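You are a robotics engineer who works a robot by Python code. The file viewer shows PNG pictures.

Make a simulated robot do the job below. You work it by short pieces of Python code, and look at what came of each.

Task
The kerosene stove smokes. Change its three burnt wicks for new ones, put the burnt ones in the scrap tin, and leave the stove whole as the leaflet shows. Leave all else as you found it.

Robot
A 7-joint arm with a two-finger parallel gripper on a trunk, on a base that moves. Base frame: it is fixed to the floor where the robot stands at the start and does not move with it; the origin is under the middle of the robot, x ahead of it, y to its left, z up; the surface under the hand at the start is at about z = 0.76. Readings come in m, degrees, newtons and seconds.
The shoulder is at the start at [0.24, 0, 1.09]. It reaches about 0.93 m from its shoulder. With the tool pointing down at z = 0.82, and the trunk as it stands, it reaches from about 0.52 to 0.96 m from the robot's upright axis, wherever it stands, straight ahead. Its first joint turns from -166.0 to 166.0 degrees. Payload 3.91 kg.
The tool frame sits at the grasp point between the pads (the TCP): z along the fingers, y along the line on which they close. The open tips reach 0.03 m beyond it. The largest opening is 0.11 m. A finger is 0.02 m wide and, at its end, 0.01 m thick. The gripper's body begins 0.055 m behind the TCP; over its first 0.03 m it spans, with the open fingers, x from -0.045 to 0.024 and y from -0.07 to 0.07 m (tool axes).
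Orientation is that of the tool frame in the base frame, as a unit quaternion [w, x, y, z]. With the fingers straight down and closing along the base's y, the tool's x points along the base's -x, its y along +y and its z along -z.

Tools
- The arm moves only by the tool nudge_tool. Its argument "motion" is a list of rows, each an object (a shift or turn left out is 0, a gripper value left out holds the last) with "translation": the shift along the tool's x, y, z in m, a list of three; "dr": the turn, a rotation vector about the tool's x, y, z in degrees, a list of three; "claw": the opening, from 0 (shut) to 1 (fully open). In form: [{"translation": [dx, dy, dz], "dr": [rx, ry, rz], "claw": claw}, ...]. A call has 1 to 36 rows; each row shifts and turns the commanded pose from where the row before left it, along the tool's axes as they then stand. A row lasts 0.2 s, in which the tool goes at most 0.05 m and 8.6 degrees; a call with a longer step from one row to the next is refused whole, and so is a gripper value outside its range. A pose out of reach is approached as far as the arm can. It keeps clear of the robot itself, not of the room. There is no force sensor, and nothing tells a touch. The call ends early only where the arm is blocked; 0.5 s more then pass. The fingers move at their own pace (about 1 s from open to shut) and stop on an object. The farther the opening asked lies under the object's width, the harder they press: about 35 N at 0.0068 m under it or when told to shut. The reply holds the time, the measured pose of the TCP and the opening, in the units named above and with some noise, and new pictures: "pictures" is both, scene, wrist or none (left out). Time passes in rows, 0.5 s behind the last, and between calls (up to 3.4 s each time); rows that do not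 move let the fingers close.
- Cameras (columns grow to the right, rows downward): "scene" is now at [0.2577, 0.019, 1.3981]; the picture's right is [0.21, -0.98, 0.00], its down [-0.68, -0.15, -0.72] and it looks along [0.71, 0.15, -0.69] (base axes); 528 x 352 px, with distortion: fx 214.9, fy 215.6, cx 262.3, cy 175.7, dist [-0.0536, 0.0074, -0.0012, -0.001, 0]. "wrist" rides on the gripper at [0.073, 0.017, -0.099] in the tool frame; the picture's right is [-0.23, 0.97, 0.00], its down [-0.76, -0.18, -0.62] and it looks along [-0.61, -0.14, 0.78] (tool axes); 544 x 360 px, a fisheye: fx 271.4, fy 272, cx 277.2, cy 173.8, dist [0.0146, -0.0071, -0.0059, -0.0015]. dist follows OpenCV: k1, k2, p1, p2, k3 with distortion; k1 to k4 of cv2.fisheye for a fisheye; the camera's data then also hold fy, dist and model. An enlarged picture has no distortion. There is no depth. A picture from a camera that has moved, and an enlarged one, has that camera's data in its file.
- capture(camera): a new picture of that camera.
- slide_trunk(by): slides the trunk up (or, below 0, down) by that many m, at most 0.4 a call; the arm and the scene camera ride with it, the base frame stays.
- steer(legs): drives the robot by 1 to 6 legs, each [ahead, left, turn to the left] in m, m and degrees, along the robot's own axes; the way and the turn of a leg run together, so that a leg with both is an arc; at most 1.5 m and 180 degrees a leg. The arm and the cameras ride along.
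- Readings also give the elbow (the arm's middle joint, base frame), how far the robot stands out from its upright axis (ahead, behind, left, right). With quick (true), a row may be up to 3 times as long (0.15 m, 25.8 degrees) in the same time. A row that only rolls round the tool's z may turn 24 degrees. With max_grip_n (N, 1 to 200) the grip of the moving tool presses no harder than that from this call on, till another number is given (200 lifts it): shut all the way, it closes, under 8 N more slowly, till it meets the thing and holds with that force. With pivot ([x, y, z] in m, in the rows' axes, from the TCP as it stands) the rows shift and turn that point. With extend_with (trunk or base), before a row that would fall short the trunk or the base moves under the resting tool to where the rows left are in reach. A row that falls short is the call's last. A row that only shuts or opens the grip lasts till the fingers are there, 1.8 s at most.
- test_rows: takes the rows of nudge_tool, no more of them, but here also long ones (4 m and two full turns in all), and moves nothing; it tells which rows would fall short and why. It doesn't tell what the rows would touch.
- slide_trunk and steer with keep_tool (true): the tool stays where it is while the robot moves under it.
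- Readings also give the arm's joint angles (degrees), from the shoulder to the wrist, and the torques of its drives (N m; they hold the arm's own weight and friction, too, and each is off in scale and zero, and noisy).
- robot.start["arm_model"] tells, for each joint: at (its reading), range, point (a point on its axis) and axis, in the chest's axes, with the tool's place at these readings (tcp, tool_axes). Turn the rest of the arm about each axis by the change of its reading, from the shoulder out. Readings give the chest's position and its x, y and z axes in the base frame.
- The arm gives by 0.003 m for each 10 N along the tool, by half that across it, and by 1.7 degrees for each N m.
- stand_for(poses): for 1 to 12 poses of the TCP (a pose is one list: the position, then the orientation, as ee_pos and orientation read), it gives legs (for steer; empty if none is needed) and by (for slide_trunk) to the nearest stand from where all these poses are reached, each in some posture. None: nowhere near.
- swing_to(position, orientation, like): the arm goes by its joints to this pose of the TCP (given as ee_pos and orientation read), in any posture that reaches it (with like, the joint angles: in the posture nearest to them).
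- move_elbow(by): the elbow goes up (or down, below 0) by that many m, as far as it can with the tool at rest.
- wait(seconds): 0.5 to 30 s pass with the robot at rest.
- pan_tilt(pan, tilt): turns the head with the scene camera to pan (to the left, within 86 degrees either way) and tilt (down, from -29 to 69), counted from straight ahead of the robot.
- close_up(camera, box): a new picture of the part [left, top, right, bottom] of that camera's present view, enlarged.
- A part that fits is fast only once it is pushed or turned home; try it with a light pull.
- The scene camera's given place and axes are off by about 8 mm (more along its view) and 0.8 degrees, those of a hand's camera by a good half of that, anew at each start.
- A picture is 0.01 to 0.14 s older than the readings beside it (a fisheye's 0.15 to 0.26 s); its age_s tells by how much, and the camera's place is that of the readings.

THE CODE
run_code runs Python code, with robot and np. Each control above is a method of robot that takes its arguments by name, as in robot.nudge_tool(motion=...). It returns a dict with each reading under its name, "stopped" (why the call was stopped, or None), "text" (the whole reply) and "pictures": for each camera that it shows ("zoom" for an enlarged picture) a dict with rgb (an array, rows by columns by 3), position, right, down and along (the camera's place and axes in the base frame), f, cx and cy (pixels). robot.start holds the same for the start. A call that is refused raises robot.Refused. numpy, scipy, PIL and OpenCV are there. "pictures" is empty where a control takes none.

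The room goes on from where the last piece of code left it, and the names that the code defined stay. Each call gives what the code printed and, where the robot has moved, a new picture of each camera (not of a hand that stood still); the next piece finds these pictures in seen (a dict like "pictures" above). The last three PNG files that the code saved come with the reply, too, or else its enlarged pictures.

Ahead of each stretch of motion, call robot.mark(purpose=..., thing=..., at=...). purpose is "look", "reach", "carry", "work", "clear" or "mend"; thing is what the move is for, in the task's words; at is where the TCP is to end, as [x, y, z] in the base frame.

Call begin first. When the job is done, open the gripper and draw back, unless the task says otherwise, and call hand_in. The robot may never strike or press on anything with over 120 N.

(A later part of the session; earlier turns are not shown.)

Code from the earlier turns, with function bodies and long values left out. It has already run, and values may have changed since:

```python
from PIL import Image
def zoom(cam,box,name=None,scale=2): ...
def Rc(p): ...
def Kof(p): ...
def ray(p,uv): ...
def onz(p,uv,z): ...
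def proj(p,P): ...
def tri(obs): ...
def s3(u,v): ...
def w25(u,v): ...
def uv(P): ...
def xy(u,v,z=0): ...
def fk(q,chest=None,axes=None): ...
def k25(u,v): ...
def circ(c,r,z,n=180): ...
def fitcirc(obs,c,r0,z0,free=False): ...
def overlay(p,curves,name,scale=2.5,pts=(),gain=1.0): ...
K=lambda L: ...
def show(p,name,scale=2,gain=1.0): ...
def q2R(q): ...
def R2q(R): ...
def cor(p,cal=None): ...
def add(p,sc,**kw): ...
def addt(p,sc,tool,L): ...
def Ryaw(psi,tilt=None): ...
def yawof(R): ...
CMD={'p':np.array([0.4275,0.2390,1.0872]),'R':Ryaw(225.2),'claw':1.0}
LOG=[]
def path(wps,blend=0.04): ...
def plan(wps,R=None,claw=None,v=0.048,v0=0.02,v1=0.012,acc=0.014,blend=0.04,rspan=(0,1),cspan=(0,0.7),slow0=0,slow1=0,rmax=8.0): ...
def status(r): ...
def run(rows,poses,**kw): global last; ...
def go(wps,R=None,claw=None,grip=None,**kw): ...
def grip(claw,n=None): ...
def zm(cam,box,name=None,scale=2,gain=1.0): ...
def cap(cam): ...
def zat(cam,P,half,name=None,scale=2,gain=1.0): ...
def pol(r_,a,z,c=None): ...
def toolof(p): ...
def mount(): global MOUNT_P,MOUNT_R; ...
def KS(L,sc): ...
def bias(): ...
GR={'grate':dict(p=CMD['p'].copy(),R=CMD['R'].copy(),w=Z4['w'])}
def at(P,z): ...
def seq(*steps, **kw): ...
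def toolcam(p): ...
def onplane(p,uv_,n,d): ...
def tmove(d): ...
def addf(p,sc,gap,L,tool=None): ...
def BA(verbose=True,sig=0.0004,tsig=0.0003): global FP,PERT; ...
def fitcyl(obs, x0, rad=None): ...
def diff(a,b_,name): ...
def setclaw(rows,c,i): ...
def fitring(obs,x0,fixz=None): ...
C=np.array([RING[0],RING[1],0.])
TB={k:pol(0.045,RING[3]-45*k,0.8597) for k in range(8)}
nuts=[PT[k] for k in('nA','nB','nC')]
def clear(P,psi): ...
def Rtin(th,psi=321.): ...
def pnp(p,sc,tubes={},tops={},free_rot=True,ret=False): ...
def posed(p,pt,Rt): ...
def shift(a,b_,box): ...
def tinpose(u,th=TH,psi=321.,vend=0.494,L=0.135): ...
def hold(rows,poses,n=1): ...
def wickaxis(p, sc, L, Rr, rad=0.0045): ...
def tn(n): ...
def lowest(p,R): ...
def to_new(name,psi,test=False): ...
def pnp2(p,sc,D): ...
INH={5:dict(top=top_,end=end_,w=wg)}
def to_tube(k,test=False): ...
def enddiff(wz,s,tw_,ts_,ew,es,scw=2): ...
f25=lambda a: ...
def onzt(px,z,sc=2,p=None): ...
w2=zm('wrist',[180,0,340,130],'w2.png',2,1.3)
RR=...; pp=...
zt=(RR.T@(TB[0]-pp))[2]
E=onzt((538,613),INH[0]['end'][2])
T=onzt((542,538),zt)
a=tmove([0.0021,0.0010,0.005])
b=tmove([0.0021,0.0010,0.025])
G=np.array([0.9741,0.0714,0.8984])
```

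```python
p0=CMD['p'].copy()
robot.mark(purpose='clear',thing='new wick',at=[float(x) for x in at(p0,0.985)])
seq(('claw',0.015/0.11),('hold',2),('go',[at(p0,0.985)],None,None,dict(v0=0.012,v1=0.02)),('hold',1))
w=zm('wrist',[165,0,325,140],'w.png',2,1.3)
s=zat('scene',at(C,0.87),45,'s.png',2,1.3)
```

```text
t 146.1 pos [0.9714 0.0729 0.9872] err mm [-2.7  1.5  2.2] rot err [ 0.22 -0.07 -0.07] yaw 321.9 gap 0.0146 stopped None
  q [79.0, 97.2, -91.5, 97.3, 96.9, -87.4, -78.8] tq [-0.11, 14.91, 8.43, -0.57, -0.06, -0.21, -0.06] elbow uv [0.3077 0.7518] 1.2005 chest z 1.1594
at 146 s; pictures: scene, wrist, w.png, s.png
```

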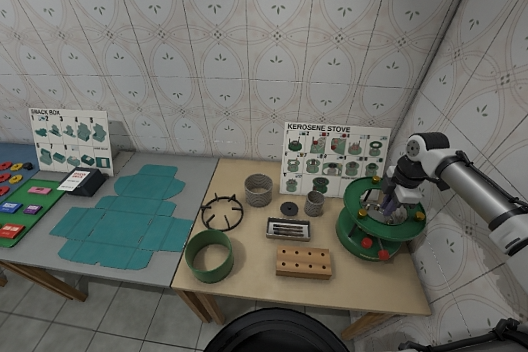

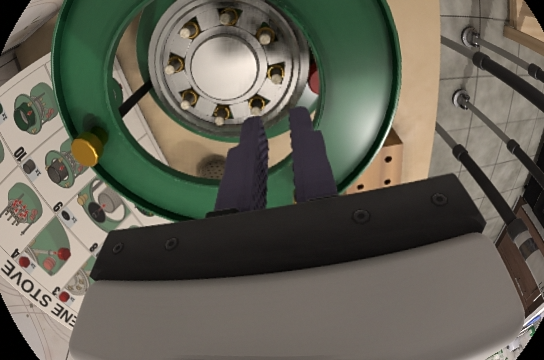

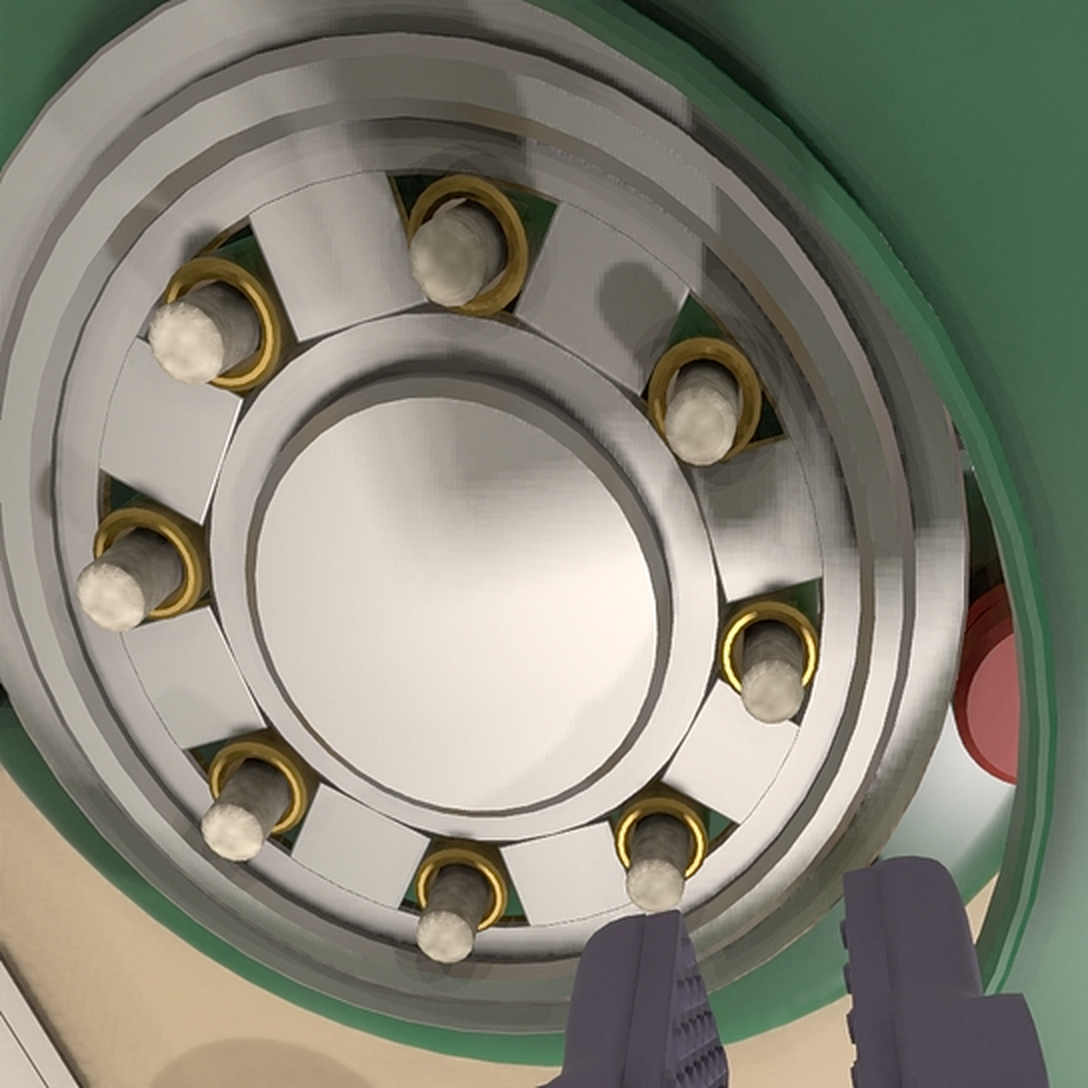

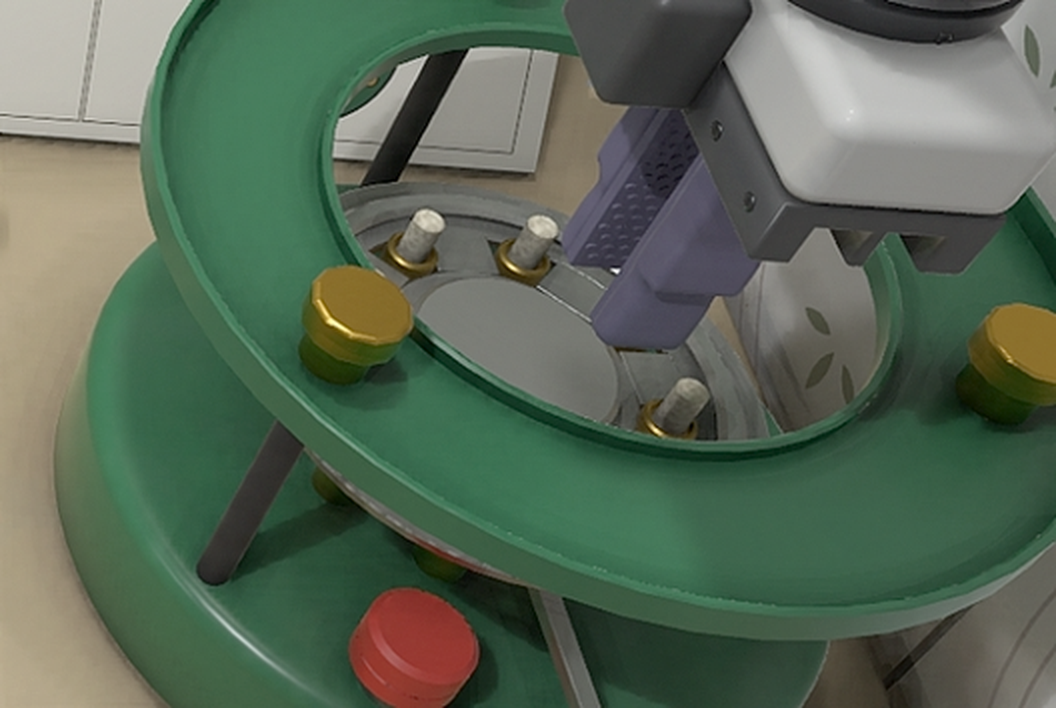

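```python
pp,RR=pnp(w,2,{0:(769,654),7:(704,394),6:(467,245),5:(221,324),4:(148,563),3:(260,788),2:(461,890),1:(660,838)},{0:(772,691),7:(700,429),6:(448,266),5:(186,343),4:(111,597),3:(232,833),2:(445,937),1:(655,886)})
g=GR['isleeve']
ims=[g['w0'],g['w'],g['wpark']]
im=np.hstack([x['rgb'] for x in ims]);Image.fromarray(im).save('a.png')
for i,(c,r) in enumerate(LOG):
    print(i,r['time_s'],np.round(c['p'],4),round(yawof(c['R']),1),round(c['claw']*110,1),np.array(r['ee_pos']),r['finger_gap'],r['joint angles'][0],r['joint angles'][2],r['joint angles'][6])
```

```text
pnp tool [0.9719 0.0722 0.987 ] -cmd [-2.24  0.78  1.98] -camtool [1.21 0.1  0.97] drot [0.17 0.23 0.05] res [0.2  0.75 0.15 0.11 0.14 0.23 0.13 0.51 0.4  0.41 0.39 0.27 0.09 0.42 0.19 0.2 ]
0 7.1 [0.7713 0.1726 1.0612] 213.5 66.0 [0.771  0.1722 1.0625] 0.0665 69.9 -75.5 66.6
1 9.1 [1.0567 0.1163 1.03  ] 204.0 33.0 [1.0549 0.1166 1.0296] 0.0334 64.1 -82.9 29.0
2 10.2 [1.0612 0.1152 0.9848] 203.1 19.8 [1.0612 0.1154 0.9862] 0.0196 64.2 -85.2 29.1
3 11.0 [1.0612 0.1152 0.9848] 203.1 0.0 [1.0612 0.1153 0.9862] 0.0054 64.2 -85.2 29.4
4 11.8 [1.0612 0.1152 1.0028] 203.1 0.0 [1.0621 0.1166 1.0028] 0.0054 63.9 -83.9 29.2
5 15.7 [0.6492 0.485  0.828 ] 203.1 0.0 [0.6499 0.4856 0.8285] 0.0054 15.2 -96.2 88.4
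6 16.7 [0.6492 0.485  0.8165] 203.1 0.0 [0.6498 0.4857 0.818 ] 0.0054 15.0 -96.7 88.2
7 17.0 [0.6492 0.485  0.8145] 203.1 0.0 [0.649  0.4852 0.8159] 0.0054 14.9 -96.7 88.1
8 17.8 [0.6492 0.485  0.8145] 203.1 18.7 [0.6491 0.4853 0.816 ] 0.0186 14.9 -96.7 88.1
9 21.1 [0.9863 0.1591 0.988 ] 203.2 7.5 [0.9875 0.1616 0.9872] 0.009 65.3 -85.2 43.3
10 22.0 [0.9875 0.1562 0.982 ] 203.2 4.3 [0.9891 0.1577 0.9807] 0.0039 65.8 -85.6 43.0
11 23.0 [0.9877 0.1559 0.973 ] 203.2 4.3 [0.9881 0.1574 0.9787] 0.0039 65.8 -85.8 43.0
12 24.0 [0.9877 0.1559 0.9752] 203.2 7.6 [0.9876 0.1568 0.9782] 0.0076 65.9 -85.6 43.2
13 25.1 [0.9856 0.1608 0.9798] 203.2 7.6 [0.9871 0.1603 0.9803] 0.008 65.4 -86.1 43.6
14 26.2 [0.9855 0.1611 0.9705] 203.2 7.6 [0.9859 0.1609 0.971 ] 0.0081 65.5 -86.6 43.8
15 26.8 [0.9866 0.1585 0.9705] 203.2 0.0 [0.987  0.1594 0.972 ] 0.0033 65.7 -86.6 43.6
16 28.0 [0.9873 0.1567 1.0005] 203.2 0.0 [0.9877 0.1584 1.0017] 0.0032 65.7 -84.0 43.4
17 32.5 [0.4637 0.3669 0.886 ] 203.2 0.0 [0.4631 0.367  0.8855] 0.003 12.3 -104.3 126.3
18 33.4 [0.4637 0.3669 0.872 ] 203.2 0.0 [0.4638 0.3672 0.8732] 0.0031 12.0 -105.6 126.3
19 34.6 [0.4637 0.3669 0.872 ] 203.2 12.0 [0.4639 0.3671 0.8733] 0.0124 12.1 -105.5 126.3
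20 38.3 [0.9912 0.1459 0.987 ] 203.2 9.0 [0.9908 0.1477 0.9883] 0.0093 66.9 -92.0 41.9
21 39.5 [0.9916 0.1443 0.9636] 203.2 9.0 [0.9913 0.1447 0.9627] 0.0093 67.2 -93.3 42.0
22 40.0 [0.9916 0.1443 0.9636] 203.2 0.0 [0.9912 0.1447 0.9627] 0.0025 67.2 -93.3 41.9
23 41.0 [0.9916 0.1443 0.9936] 203.2 0.0 [0.9926 0.1448 0.9941] 0.0024 67.3 -91.4 41.6
24 44.9 [0.751  0.5122 0.879 ] 203.2 0.0 [0.7509 0.5136 0.8785] 0.0024 13.2 -100.8 72.2
25 45.8 [0.751  0.5122 0.8604] 203.2 0.0 [0.75   0.5147 0.8623] 0.0024 12.6 -101.1 71.8
26 46.6 [0.751  0.5122 0.8604] 203.2 12.0 [0.7511 0.5123 0.8605] 0.0123 12.8 -101.2 71.7
27 50.0 [1.0133 0.0945 0.995 ] 203.2 26.0 [1.0135 0.0953 0.9941] 0.0264 71.9 -92.6 35.3
28 51.1 [1.0119 0.0939 0.9798] 203.2 26.0 [1.0123 0.0952 0.9786] 0.0264 72.1 -93.4 35.8
29 51.8 [1.0119 0.0939 0.9798] 203.2 0.0 [1.0122 0.0951 0.9787] 0.0128 72.2 -93.4 35.8
30 52.8 [1.0119 0.0939 1.0018] 203.2 0.0 [1.0123 0.094  1.0003] 0.0128 72.2 -92.4 35.3
31 55.5 [0.8391 0.337  0.812 ] 203.2 0.0 [0.8376 0.3393 0.8119] 0.0128 41.2 -106.7 69.0
32 56.4 [0.8391 0.337  0.801 ] 203.2 0.0 [0.8386 0.3361 0.8037] 0.0128 41.1 -107.1 68.7
33 57.3 [0.8391 0.337  0.801 ] 203.2 26.0 [0.8391 0.3377 0.8002] 0.0257 41.1 -107.2 68.7
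34 60.4 [1.0133 0.0945 0.985 ] 203.2 84.0 [1.012  0.0959 0.9843] 0.084 71.9 -93.6 35.7
35 61.4 [1.0149 0.0929 0.9525] 203.2 84.0 [1.0158 0.0947 0.9522] 0.084 71.8 -95.2 35.4
36 62.3 [1.0149 0.0929 0.9525] 203.2 58.0 [1.0153 0.0946 0.9524] 0.0677 71.9 -95.2 35.4
37 63.3 [1.0149 0.0929 0.9825] 203.2 58.0 [1.0146 0.0945 0.9827] 0.0677 71.9 -93.8 35.1
38 66.3 [0.9192 0.285  0.865 ] 203.2 58.0 [0.9211 0.2866 0.8627] 0.0677 48.8 -102.8 56.4
39 67.2 [0.9192 0.285  0.8535] 203.2 58.0 [0.9194 0.2878 0.8531] 0.0677 48.6 -103.3 56.5
40 68.0 [0.9192 0.285  0.8535] 203.2 82.0 [0.9191 0.2851 0.8516] 0.0817 48.7 -103.3 56.6
41 71.1 [1.0563 0.0839 0.925 ] 265.0 15.0 [1.0581 0.0852 0.9252] 0.0152 68.6 -95.8 -33.6
42 72.2 [1.0572 0.0837 0.8992] 265.0 15.0 [1.0566 0.0853 0.8986] 0.0152 68.3 -96.8 -33.5
43 72.9 [1.0572 0.0837 0.8992] 265.0 0.0 [1.0566 0.0852 0.8986] 0.0075 68.3 -96.8 -33.5
44 73.5 [1.0572 0.0837 0.9017] 265.0 0.0 [1.0566 0.0841 0.901 ] 0.0075 68.4 -96.6 -33.5
45 78.0 [0.7228 0.2833 0.8559] 321.0 0.0 [0.7227 0.2854 0.8556] 0.0075 12.1 -128.2 -8.6
46 78.9 [0.7228 0.2833 0.8434] 321.0 0.0 [0.7243 0.2858 0.8445] 0.0075 11.8 -129.0 -8.4
47 80.1 [0.7228 0.2833 0.8434] 321.0 17.0 [0.7242 0.2859 0.8446] 0.0168 11.8 -128.9 -8.4
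48 83.0 [0.6987 0.1904 0.917 ] 265.0 17.0 [0.698  0.1933 0.9189] 0.0168 62.1 -102.1 29.4
49 84.0 [0.6998 0.1879 0.8967] 265.0 17.0 [0.6992 0.1887 0.8963] 0.0168 61.9 -105.3 29.9
50 85.3 [0.6998 0.1879 0.8967] 265.0 0.0 [0.699  0.1887 0.8964] 0.0081 61.9 -105.3 29.9
51 89.1 [1.0566 0.0832 1.0053] 265.0 0.0 [1.0563 0.0836 1.0046] 0.008 68.7 -91.7 -33.9
52 90.6 [1.0577 0.0821 0.9803] 265.0 0.0 [1.0574 0.0822 0.9802] 0.008 68.7 -92.6 -33.9
53 92.5 [1.0577 0.0821 0.898 ] 265.0 0.0 [1.0581 0.0825 0.8998] 0.008 68.4 -97.0 -34.0
54 93.6 [1.0577 0.0821 0.9035] 265.0 0.0 [1.0587 0.0834 0.9033] 0.008 68.3 -96.7 -33.9
55 94.7 [1.0577 0.0821 0.8962] 265.0 0.0 [1.0589 0.0824 0.8988] 0.008 68.3 -96.8 -33.9
56 95.4 [1.0577 0.0821 0.8995] 265.0 15.0 [1.0593 0.0831 0.8995] 0.0148 68.2 -96.7 -33.9
57 98.8 [1.0238 0.1386 0.925 ] 355.0 15.0 [1.0233 0.14   0.9247] 0.0148 64.9 -94.8 -115.0
58 99.6 [1.0248 0.1377 0.9   ] 355.0 15.0 [1.0247 0.1375 0.8994] 0.0148 64.8 -95.9 -115.2
59 102.2 [1.0248 0.1377 0.9   ] 355.0 0.0 [1.0241 0.1391 0.9006] 0.0085 64.9 -95.8 -115.2
60 103.2 [1.0248 0.1377 0.908 ] 355.0 0.0 [1.0243 0.1389 0.907 ] 0.0085 64.8 -95.2 -115.2
61 107.4 [0.7335 0.2965 0.8559] 321.0 0.0 [0.7321 0.2973 0.8556] 0.0078 11.2 -128.8 -11.0
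62 108.2 [0.7335 0.2965 0.8439] 321.0 0.0 [0.7323 0.2973 0.8443] 0.0078 10.9 -129.4 -10.7
63 109.0 [0.7335 0.2965 0.8439] 321.0 17.0 [0.7324 0.2975 0.8441] 0.0169 10.9 -129.4 -10.7
64 111.7 [0.7649 0.1388 0.917 ] 355.0 17.0 [0.7636 0.14   0.9165] 0.0169 75.1 -100.3 -75.3
65 112.5 [0.7656 0.1371 0.8953] 355.0 17.0 [0.766  0.1377 0.8955] 0.0169 74.7 -103.2 -75.0
66 114.1 [0.7656 0.1371 0.8953] 355.0 0.0 [0.7664 0.1376 0.8954] 0.0076 74.7 -103.2 -75.1
67 117.6 [1.0243 0.1389 1.0058] 355.0 0.0 [1.0231 0.1407 1.0046] 0.0076 65.0 -92.9 -115.8
68 119.0 [1.0263 0.1369 0.9808] 355.0 0.0 [1.0248 0.1382 0.9816] 0.0076 65.2 -93.8 -116.1
69 120.8 [1.026  0.1374 0.8988] 355.0 0.0 [1.0265 0.1375 0.8989] 0.0076 64.6 -99.2 -115.8
70 121.4 [1.026  0.1374 0.8988] 355.0 15.0 [1.0246 0.1379 0.8985] 0.015 64.6 -99.2 -115.8
71 123.5 [0.974 0.072 0.925] 322.0 15.0 [0.974  0.0728 0.9253] 0.015 78.1 -98.1 -78.6
72 124.3 [0.975  0.0723 0.9   ] 322.0 15.0 [0.9744 0.0741 0.899 ] 0.015 77.5 -99.8 -78.6
73 126.1 [0.975  0.0723 0.9   ] 322.0 0.0 [0.9744 0.0734 0.9001] 0.0077 77.5 -99.7 -78.7
74 130.4 [0.7438 0.3093 0.8559] 321.0 0.0 [0.7441 0.3097 0.8576] 0.0077 12.6 -125.8 -14.1
75 131.2 [0.7428 0.308  0.8429] 321.0 0.0 [0.7428 0.3085 0.8435] 0.0077 12.2 -126.5 -13.6
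76 131.9 [0.7428 0.308  0.8429] 321.0 17.0 [0.7428 0.3084 0.8435] 0.0168 12.3 -126.5 -13.6
77 134.3 [0.7057 0.1318 0.917 ] 322.0 17.0 [0.7044 0.1317 0.9158] 0.0168 74.4 -101.3 -32.3
78 135.3 [0.706  0.1306 0.8944] 322.0 17.0 [0.7067 0.1325 0.8931] 0.0168 73.5 -104.9 -31.5
79 136.9 [0.706  0.1306 0.8944] 322.0 0.0 [0.7068 0.1325 0.8932] 0.0078 73.5 -104.9 -31.5
80 140.3 [0.9731 0.0734 1.0049] 322.0 0.0 [0.9742 0.0762 1.0037] 0.0077 78.5 -90.0 -79.0
81 141.8 [0.9742 0.0713 0.9799] 322.0 0.0 [0.9742 0.0724 0.9792] 0.0077 78.7 -91.5 -78.8
82 143.7 [0.9741 0.0714 0.8984] 322.0 0.0 [0.9738 0.0725 0.8991] 0.0077 78.1 -98.5 -78.5
83 146.1 [0.9741 0.0714 0.985 ] 322.0 15.0 [0.9714 0.0729 0.9872] 0.0146 79.0 -91.5 -78.8
at 146 s; pictures: a.png
```

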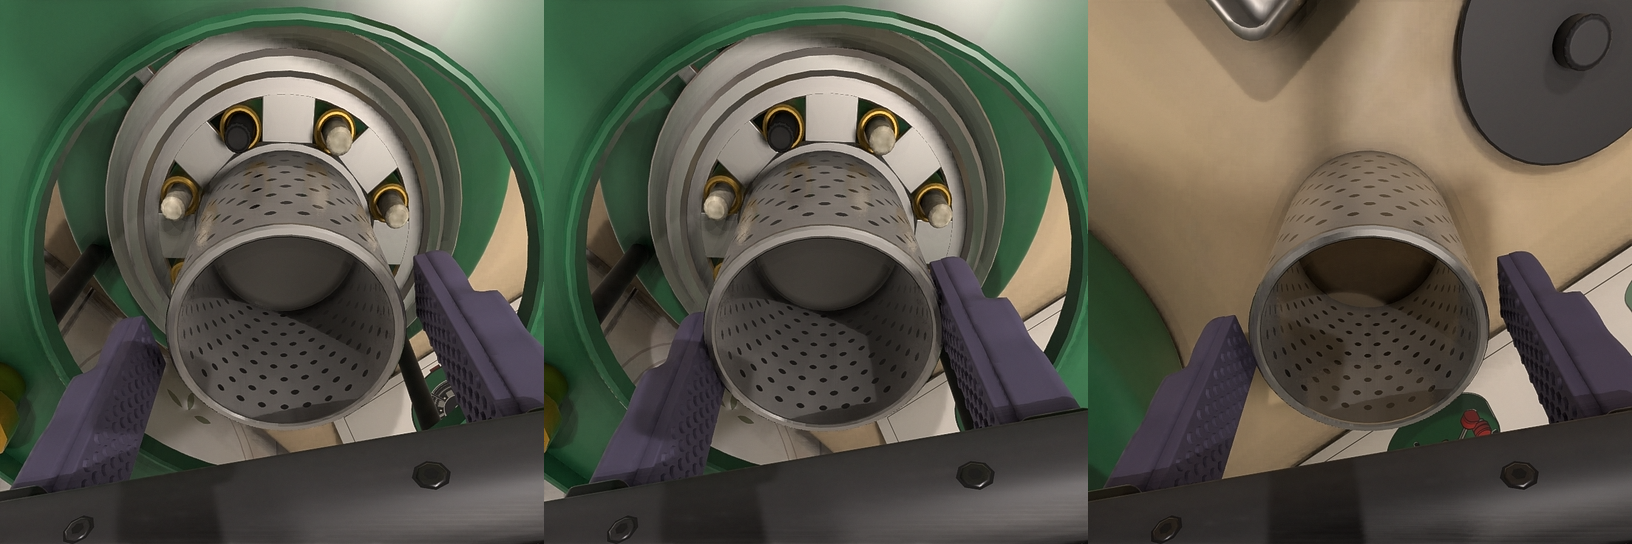

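```python
g=GR['isleeve'];p0=CMD['p'].copy();G=g['park'].copy();G[2]=0.8525
rows,poses=plan([at(p0,1.012),at(G,1.012),G],Ryaw(203.2),claw=0.084/0.11,blend=[0.025,0.05],v0=0.02,v1=0.006,slow1=0.0,rspan=(0.04,0.62),cspan=(0.1,0.6))
rows,poses=hold(rows,poses)
print(len(rows),robot.test_rows(motion=rows)['text'])
for (p,R_),row in zip(poses,rows):
    q=lowest(p,R_);print(np.round(np.r_[uv(p),p[2]],3),round(yawof(R_)),'rC',round(np.hypot(*(p-C)[:2]),3),'minr',round(np.hypot(*(q-C)[:,:2].T).min(),3),'umax',round(uv(q)[:,0].max(),3),'vmax',round(uv(q)[:,1].max(),3),round(row.get('claw',-1)*110))
```

```text
21 every row is in reach
[0.672 0.708 1.005] 319 rC 0.044 minr 0.02 umax 0.743 vmax 0.802 15
[0.679 0.698 1.011] 311 rC 0.043 minr 0.02 umax 0.756 vmax 0.788 15
[0.688 0.686 1.012] 303 rC 0.047 minr 0.026 umax 0.768 vmax 0.771 19
[0.697 0.674 1.012] 295 rC 0.055 minr 0.034 umax 0.779 vmax 0.752 25
[0.705 0.662 1.012] 287 rC 0.065 minr 0.04 umax 0.789 vmax 0.732 30
[0.714 0.651 1.012] 279 rC 0.077 minr 0.041 umax 0.796 vmax 0.715 35
[0.723 0.639 1.012] 271 rC 0.089 minr 0.043 umax 0.802 vmax 0.708 41
[0.732 0.627 1.012] 264 rC 0.102 minr 0.047 umax 0.807 vmax 0.699 46
[0.74  0.615 1.012] 256 rC 0.116 minr 0.053 umax 0.81 vmax 0.689 51
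[0.749 0.604 1.012] 248 rC 0.129 minr 0.061 umax 0.812 vmax 0.678 57
[0.758 0.592 1.012] 240 rC 0.143 minr 0.071 umax 0.813 vmax 0.665 62
[0.766 0.58  1.012] 232 rC 0.157 minr 0.083 umax 0.812 vmax 0.65 67
[0.775 0.568 1.012] 224 rC 0.171 minr 0.098 umax 0.829 vmax 0.643 73
[0.784 0.557 1.009] 216 rC 0.185 minr 0.113 umax 0.845 vmax 0.636 78
[0.791 0.547 1.001] 208 rC 0.197 minr 0.129 umax 0.86 vmax 0.629 84
[0.799 0.536 0.977] 203 rC 0.21 minr 0.144 umax 0.872 vmax 0.619 84
[0.8   0.535 0.93 ] 203 rC 0.212 minr 0.145 umax 0.872 vmax 0.618 84
[0.8   0.535 0.89 ] 203 rC 0.212 minr 0.145 umax 0.872 vmax 0.618 84
[0.8   0.535 0.865] 203 rC 0.212 minr 0.145 umax 0.872 vmax 0.618 84
[0.8   0.535 0.852] 203 rC 0.212 minr 0.145 umax 0.872 vmax 0.618 84
[0.8   0.535 0.852] 203 rC 0.212 minr 0.145 umax 0.872 vmax 0.618 -110
at 146 s; pictures: scene, wrist
```

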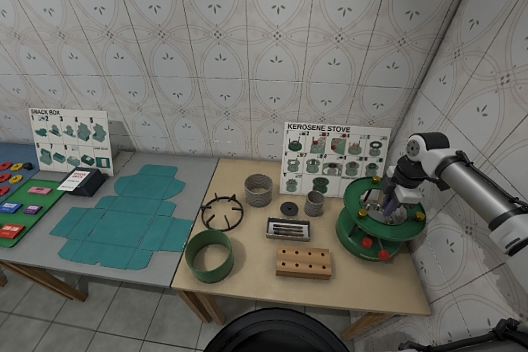

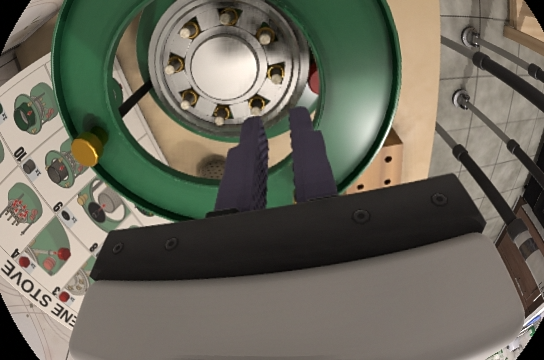

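```python
rows,poses=plan([at(p0,1.012),at(G,1.012),G],Ryaw(203.2),claw=0.084/0.11,blend=[0.025,0.045],v0=0.02,v1=0.012,slow1=0.03,rspan=(0.04,0.6),cspan=(0.1,0.55))
robot.mark(purpose='reach',thing='inner sleeve',at=[float(x) for x in G])
run(*hold(rows,poses))
w=zm('wrist',[150,10,400,230])
def trio(*ps,name='a.png',sc=1.0,gain=1.2):
    a=np.hstack([x['rgb'] for x in ps]);a=np.clip(255*(a/255.)**(1/gain),0,255).astype(np.uint8);im=Image.fromarray(a);im.resize((int(im.width*sc),int(im.height*sc)),Image.LANCZOS).save(name)
def blend2(a,b,name='b.png',sc=2,gain=1.3):
    ga=a['rgb'].mean(2);gb=b['rgb'].mean(2);o=np.dstack([ga,gb,gb]);o=np.clip(255*(o/255.)**(1/gain),0,255).astype(np.uint8);im=Image.fromarray(o);im.resize((int(im.width*sc),int(im.height*sc)),Image.LANCZOS).save(name)
trio(g['w0'],g['wpark'],w);blend2(g['w0'],w)
```

```text
t 150.9 pos [0.9172 0.2856 0.8508] err mm [-2.   0.6 -1.7] rot err [ 0.34  0.07 -0.36] yaw 202.8 gap 0.0838 stopped None
  q [48.0, 92.0, -107.5, 83.7, 94.2, -72.5, 57.0] tq [-0.41, 17.1, 7.91, -0.24, -0.08, -0.1, -0.02] elbow uv [0.4814 0.6696] 1.1591 chest z 1.1596
at 151 s; pictures: scene, wrist, a.png, b.png
```

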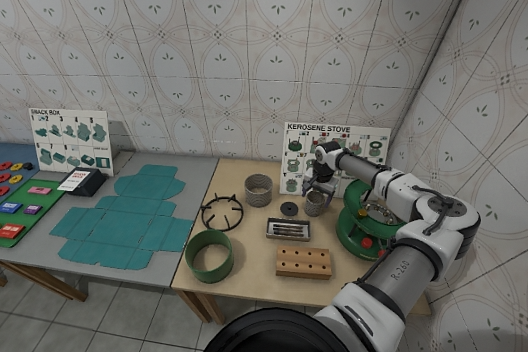

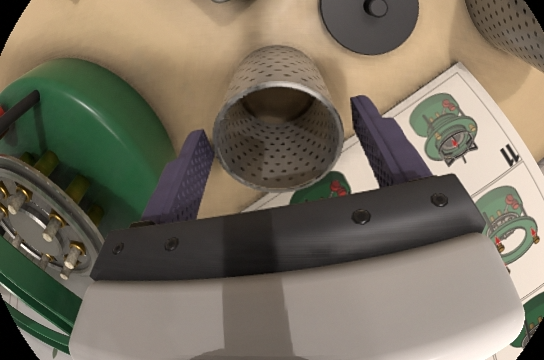

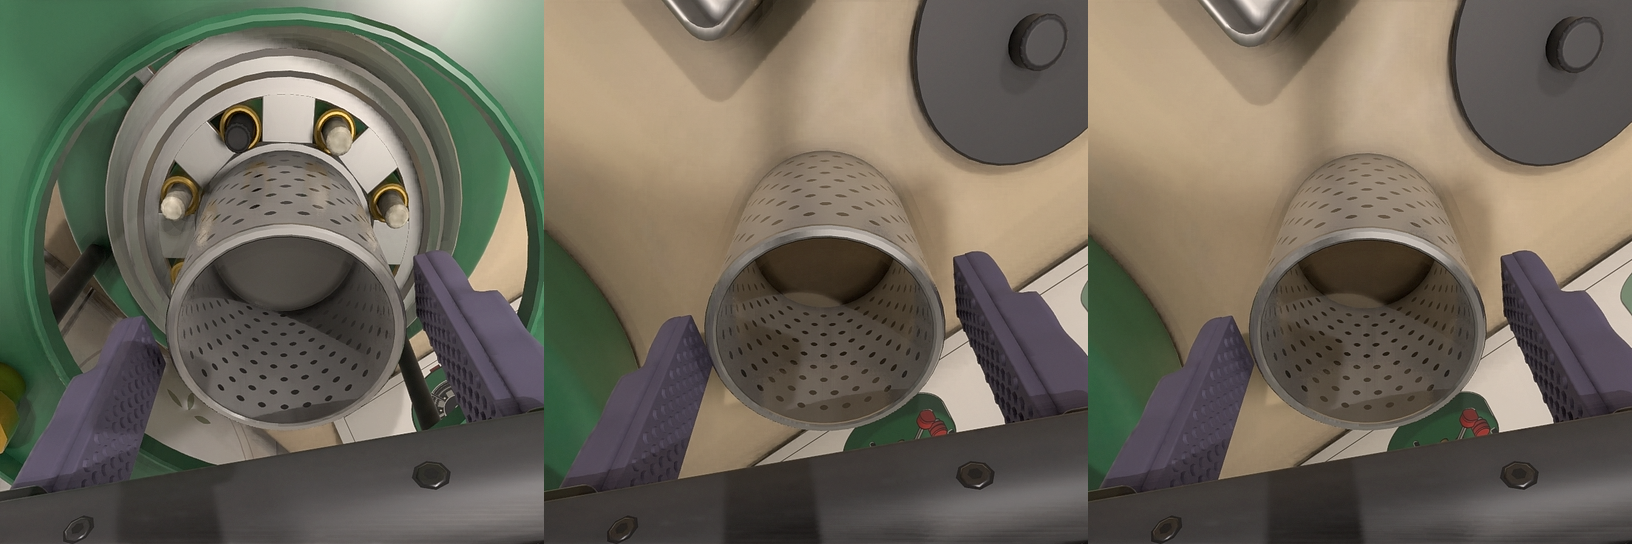

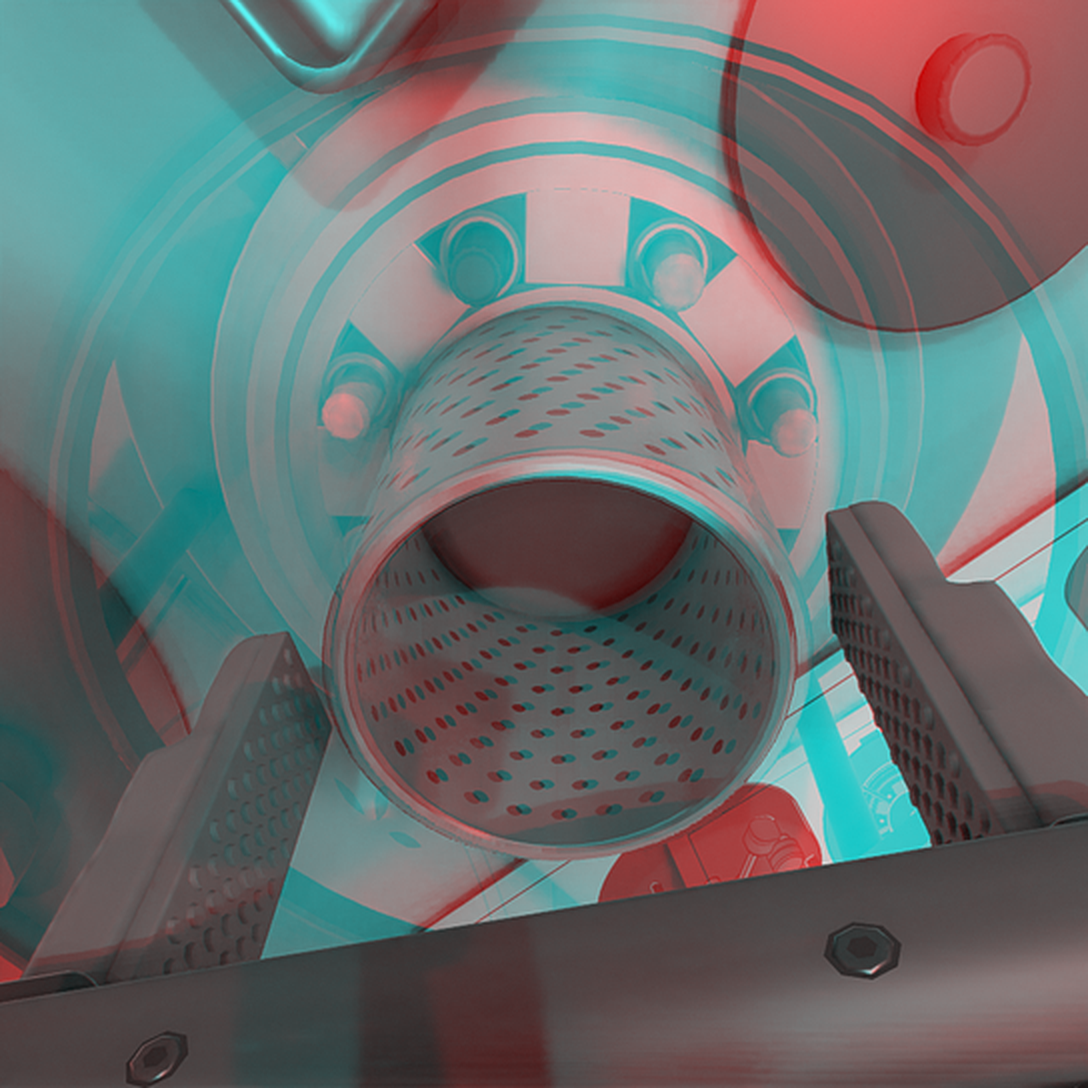

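```python
grip(0.058/0.11,20)
wg=zm('wrist',[150,10,400,230])
p0=CMD['p'].copy();T=g['p']+np.array([-0.0003,0.0007,0]);H=at(T,0.981)
rows,poses=plan([at(p0,1.088),at(H,1.088),H],None,blend=[0.04,0.035],v0=0.012,v1=0.008,slow1=0.0)
e=np.array([0,0,0.0955])
for p,R_ in poses:
    E=p+R_@e;print(np.round(np.r_[uv(p),p[2],E[2]],3),'rC',round(np.hypot(*(E-C)[:2]),3),'nut',round(min(np.hypot(*(E-n)[:2]) for n in nuts),3))
print(len(rows),robot.test_rows(motion=rows)['text'])
trio(g['w'],wg)
```

```text
t 152.4 pos [0.917  0.2856 0.8509] err mm [-2.2  0.6 -1.6] rot err [ 0.25 -0.07 -0.13] yaw 203.1 gap 0.068 stopped None
  q [48.0, 92.1, -107.6, 83.8, 94.1, -72.5, 57.1] tq [-0.76, 17.19, 7.93, -0.54, -0.02, -0.22, -0.01] elbow uv [0.48  0.672] 1.1616 chest z 1.1596
[0.8   0.535 0.87  0.775] rC 0.212 nut 0.178
[0.8   0.535 0.901 0.805] rC 0.212 nut 0.178
[0.8   0.535 0.943 0.848] rC 0.212 nut 0.178
[0.8   0.535 0.988 0.893] rC 0.212 nut 0.178
[0.8   0.535 1.033 0.938] rC 0.212 nut 0.178
[0.796 0.543 1.077 0.981] rC 0.203 nut 0.17
[0.779 0.581 1.088 0.993] rC 0.161 nut 0.136
[0.76  0.622 1.088 0.993] rC 0.116 nut 0.104
[0.741 0.663 1.088 0.993] rC 0.071 nut 0.086
[0.723 0.705 1.088 0.992] rC 0.025 nut 0.09
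[0.711 0.729 1.057 0.962] rC 0.002 nut 0.098
[0.711 0.73  1.019 0.924] rC 0.002 nut 0.098
[0.711 0.73  0.994 0.898] rC 0.002 nut 0.098
[0.711 0.73  0.981 0.886] rC 0.002 nut 0.098
14 every row is in reach
at 152 s; pictures: scene, wrist, a.png
```

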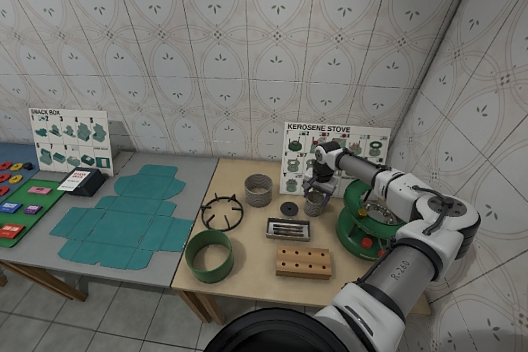

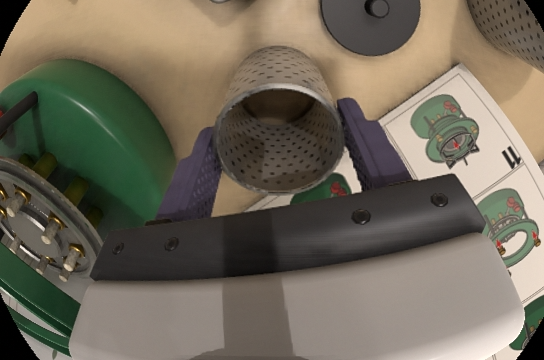

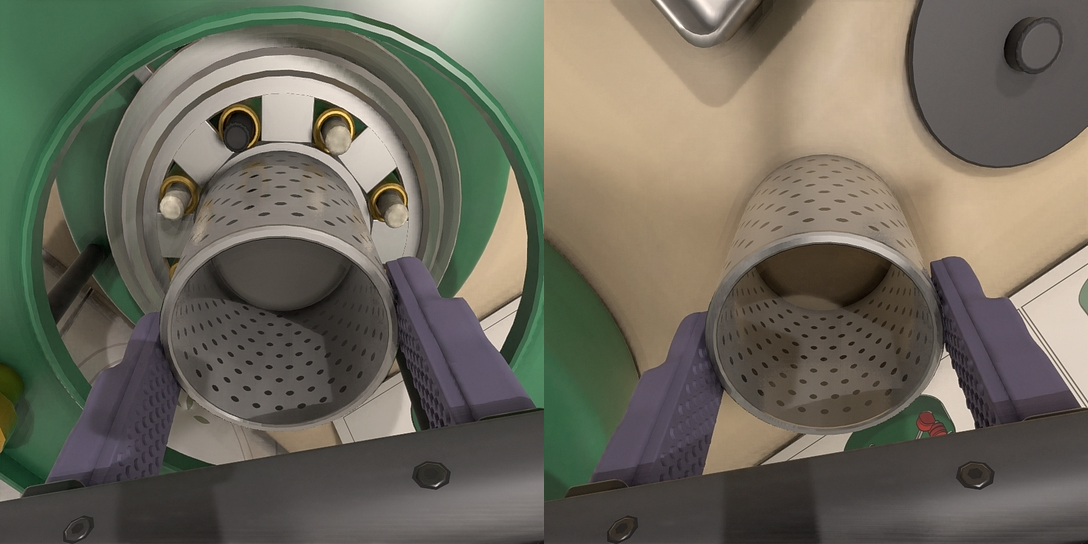

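```python
robot.mark(purpose='carry',thing='inner sleeve',at=[float(x) for x in T])
run(*hold(rows,poses))
w=zm('wrist',[150,10,400,230],'w.png',2,1.3)
s=zat('scene',at(C,0.90),45,'s.png',2,1.3)
```

```text
t 155.6 pos [1.0143 0.0944 0.9799] err mm [-0.3  0.8 -1.1] rot err [ 0.25 -0.07 -0.13] yaw 203.1 gap 0.0679 stopped None
  q [71.8, 101.0, -97.9, 86.0, 101.7, -82.8, 35.0] tq [-0.72, 16.63, 8.32, -1.74, -0.05, -0.15, 0.0] elbow uv [0.3528 0.7369] 1.2216 chest z 1.1591
at 156 s; pictures: scene, wrist, w.png, s.png
```

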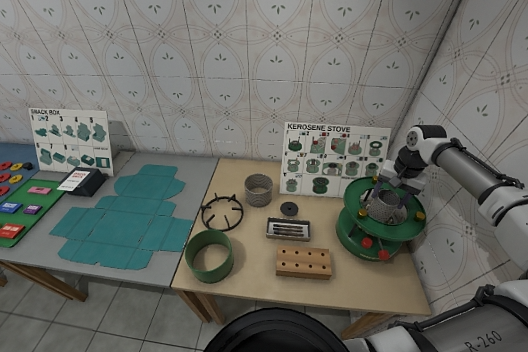

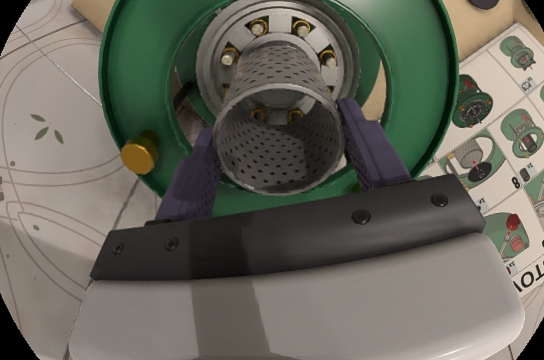

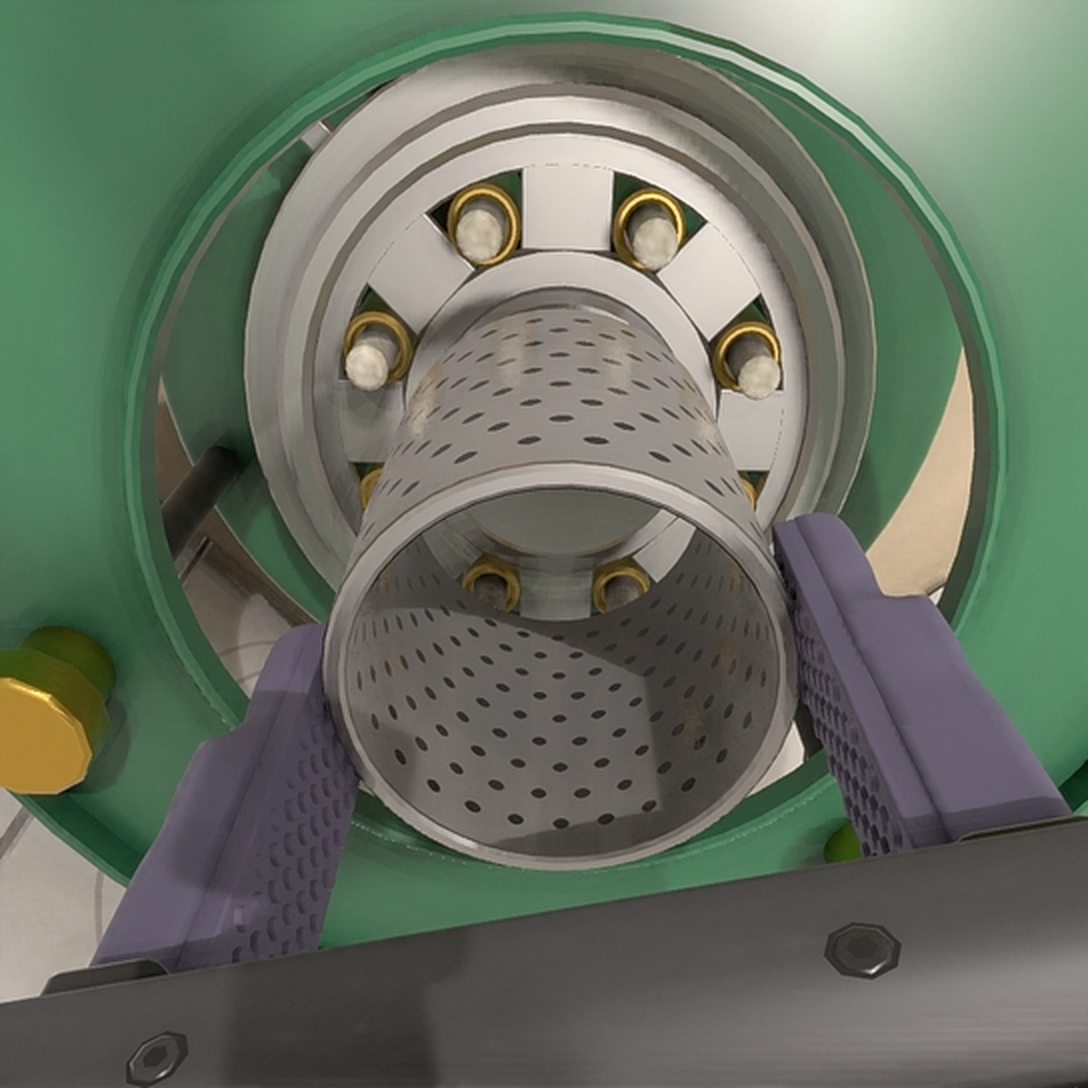

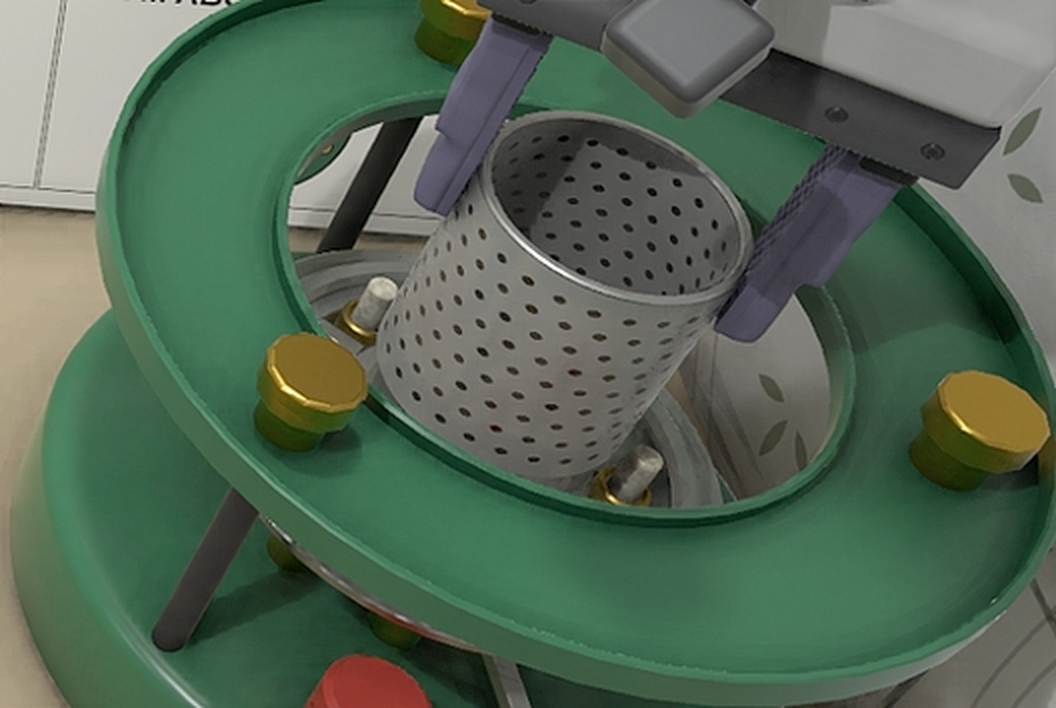

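```python
pp,RR=pnp(w,2,{0:(484,225),1:(649,227),2:(747,356),7:(377,347),5:(490,586),4:(622,587)},{0:(481,238),1:(654,242),2:(757,377),7:(368,367)})
tw=toolcam(w)
top=KS([(560,490),(470,503),(650,503),(400,547),(730,555),(343,660),(781,660),(380,780),(745,780),(560,857),(470,840),(660,838)],2)
bi=KS([(470,595),(520,617),(560,622),(610,614),(660,585)],2);bo=KS([(560,304),(480,322),(640,324)],2)
x,r=fitcyl([(tw,top,0.0313,0),(tw,bi,0.0313,1),(tw,bo,0.034,1)],[0,0,0.014,0,0,0.08]);print(x*1000,r)
n=np.array([x[3],x[4],1]);n/=np.linalg.norm(n);B=x[:3]+n*x[5];Bw=pp+RR@B;print('foot tool',B*1000,'world',Bw,'to centre (tool) mm',RR.T@(at(C,0.857)-Bw)*1000,'tilt',np.degrees(RR@n)[:2])
def ring3(c,n,r,N=120):
    a=np.cross(n,[0,1,0]);a/=np.linalg.norm(a);b=np.cross(n,a);t=np.linspace(0,2*np.pi,N+1)[:,None];return c+r*(a*np.cos(t)+b*np.sin(t))
wl=lambda P:(P-pp)@RR
overlay(tw,[ring3(x[:3],n,0.0313),ring3(B,n,0.0313),ring3(B,n,0.034),wl(circ(C,0.028,0.865))],'o.png',2,gain=1.3)
```

```text
pnp tool [1.0132 0.0936 0.9879] -cmd [-1.36  0.04  6.94] -camtool [ 0.4  -0.87  6.08] drot [ 0.09 -0.36 -0.01] res [0.11 0.38 0.33 0.34 0.33 0.56 0.2  0.16 0.36 0.21]
[ 0.0931  0.2659 12.0549 30.5958  8.1106 75.2927] [-0.2  0.3  0.1  0.1 -0.2 -0.3 -0.2  0.1  0.5 -0.1 -0.2  0.   0.1 -0.1 -0.   0.1 -0.1 -0.1  0.2 -0.1  0.2  0. ]
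foot tool [ 2.3956  0.8762 87.3099] world [1.0112 0.094  0.9006] to centre (tool) mm [-1.4861  0.1922 43.6342] tilt [-1.4682  0.0821]
at 156 s; pictures: o.png
```

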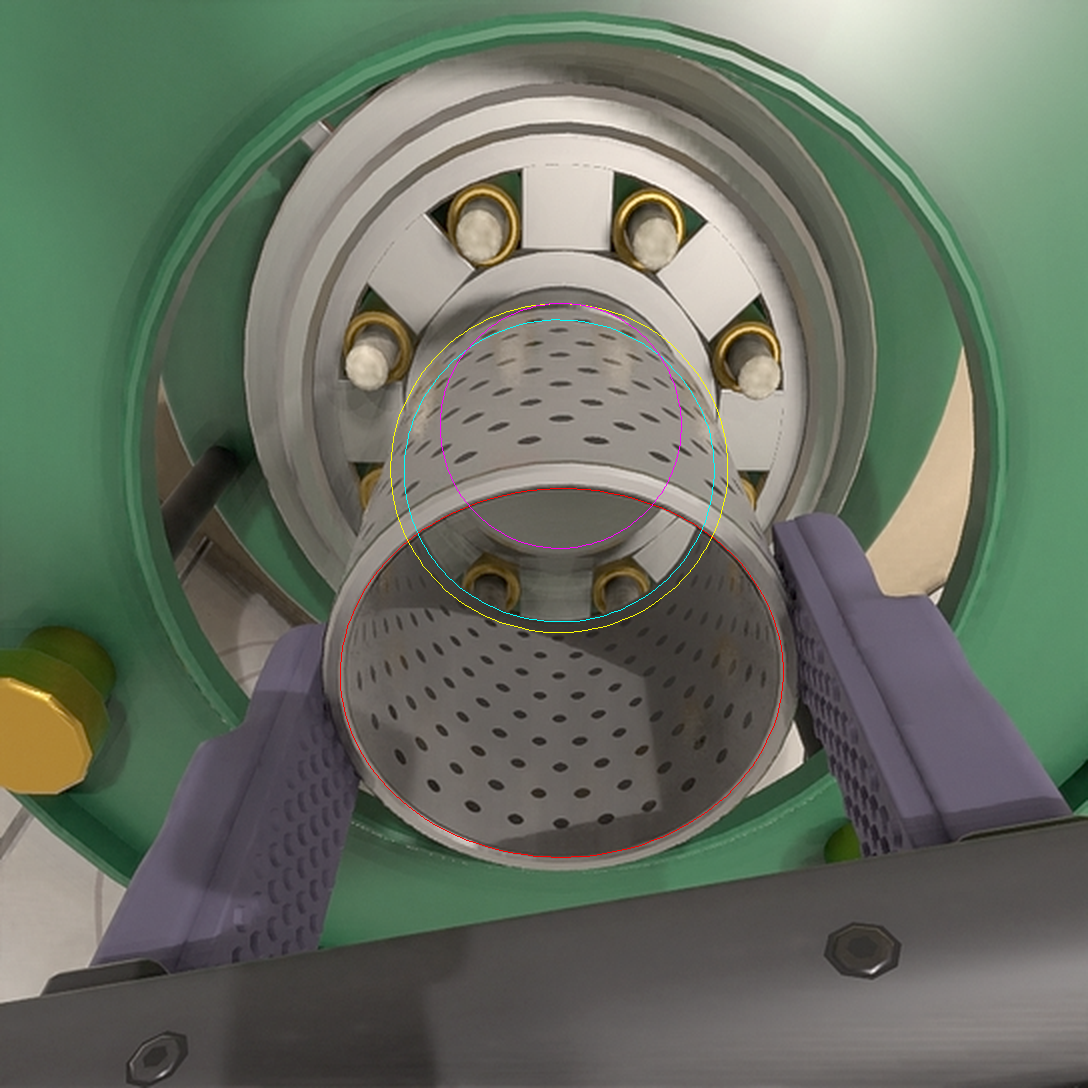

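```python
w=zm('wrist',[150,10,400,230],'w.png',2,1.3)
s=zat('scene',at(C,0.90),45)
pt,Rt=toolof(w);print(pt-CMD['p'])
```

```text
[-0.0018  0.0009  0.0009]
at 156 s; pictures: w.png
```

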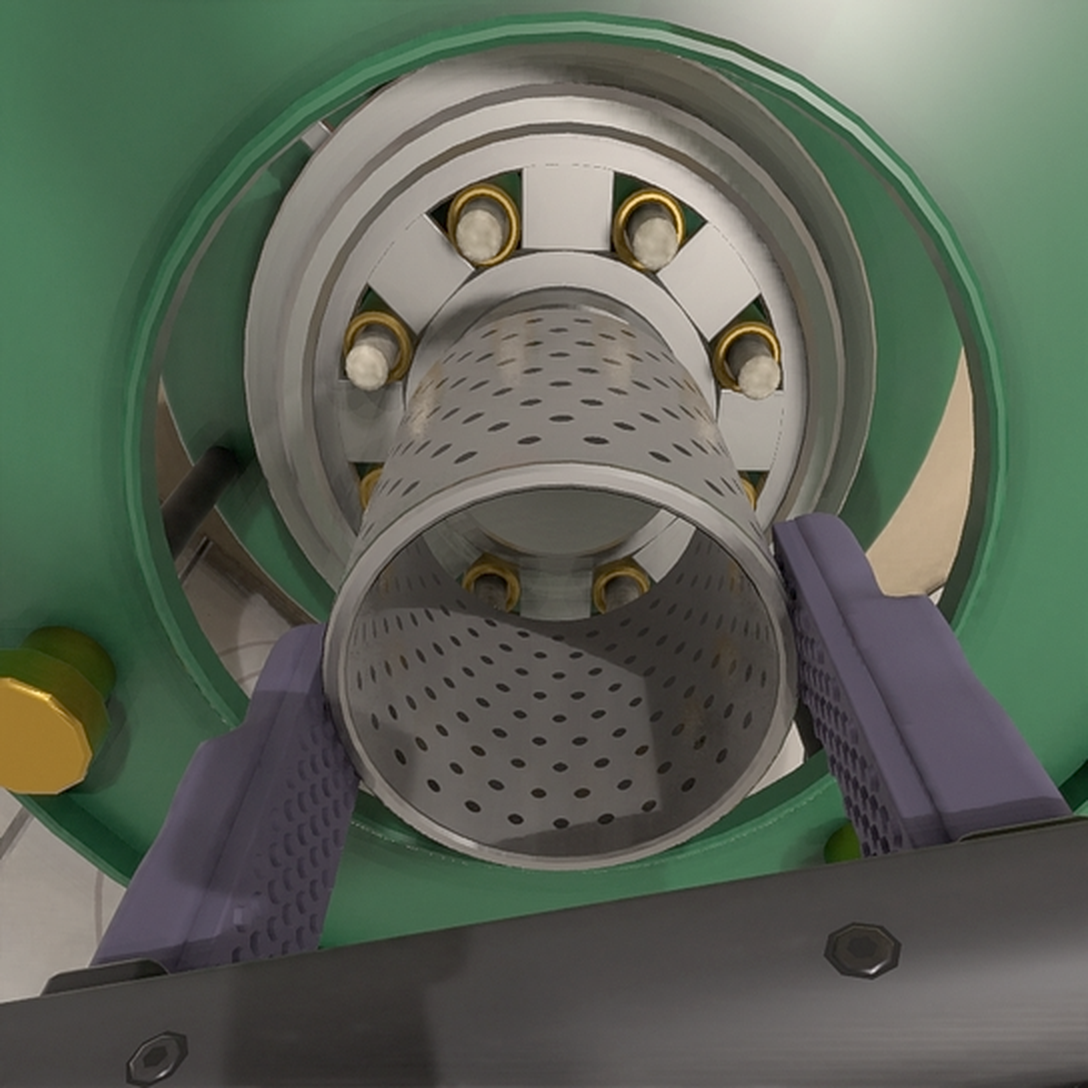

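```python
show(g['w'],'a.png',2,1.3)
print(w['f'],w['cx'],w['cy'],w['age_s'],g['w']['f'],g['w']['cx'],g['w']['cy'])
p2,R2=pnp(g['w'],1,{0:(239.5,126),1:(333,129.5),2:(389,202),7:(179,195)},{0:(236,137),1:(337,141),2:(396,216),7:(172.5,209)})
print(p2-g['p'])
overlay(cor(w),[circ(TB[k],0.0072,0.8597) for k in TB]+[circ(C,0.074,0.931)],'o.png',2,gain=1.3)
overlay(cor(s),[ring3(pt+Rt@np.array([0,0,0.0135]),np.array([0,0,1.]),0.034),ring3(pt+Rt@np.array([0,0,0.0945]),np.array([0,0,1.]),0.034)]+[circ(TB[k],0.0072,0.8597) for k in (3,6)],'o2.png',2,gain=1.3)
```

```text
476.3 277.5 396.4 0.19 476.3 277.5 396.4
pnp tool [1.0134 0.094  0.9536] -cmd [ -1.17   0.45 -27.42] -camtool [-0.83 -0.18  0.08] drot [-0.06 -0.24 -0.21] res [0.51 0.54 0.22 0.13 0.19 0.42 0.25 0.4 ]
[-0.0015  0.0012  0.0011]
at 156 s; pictures: a.png, o.png, o2.png
```

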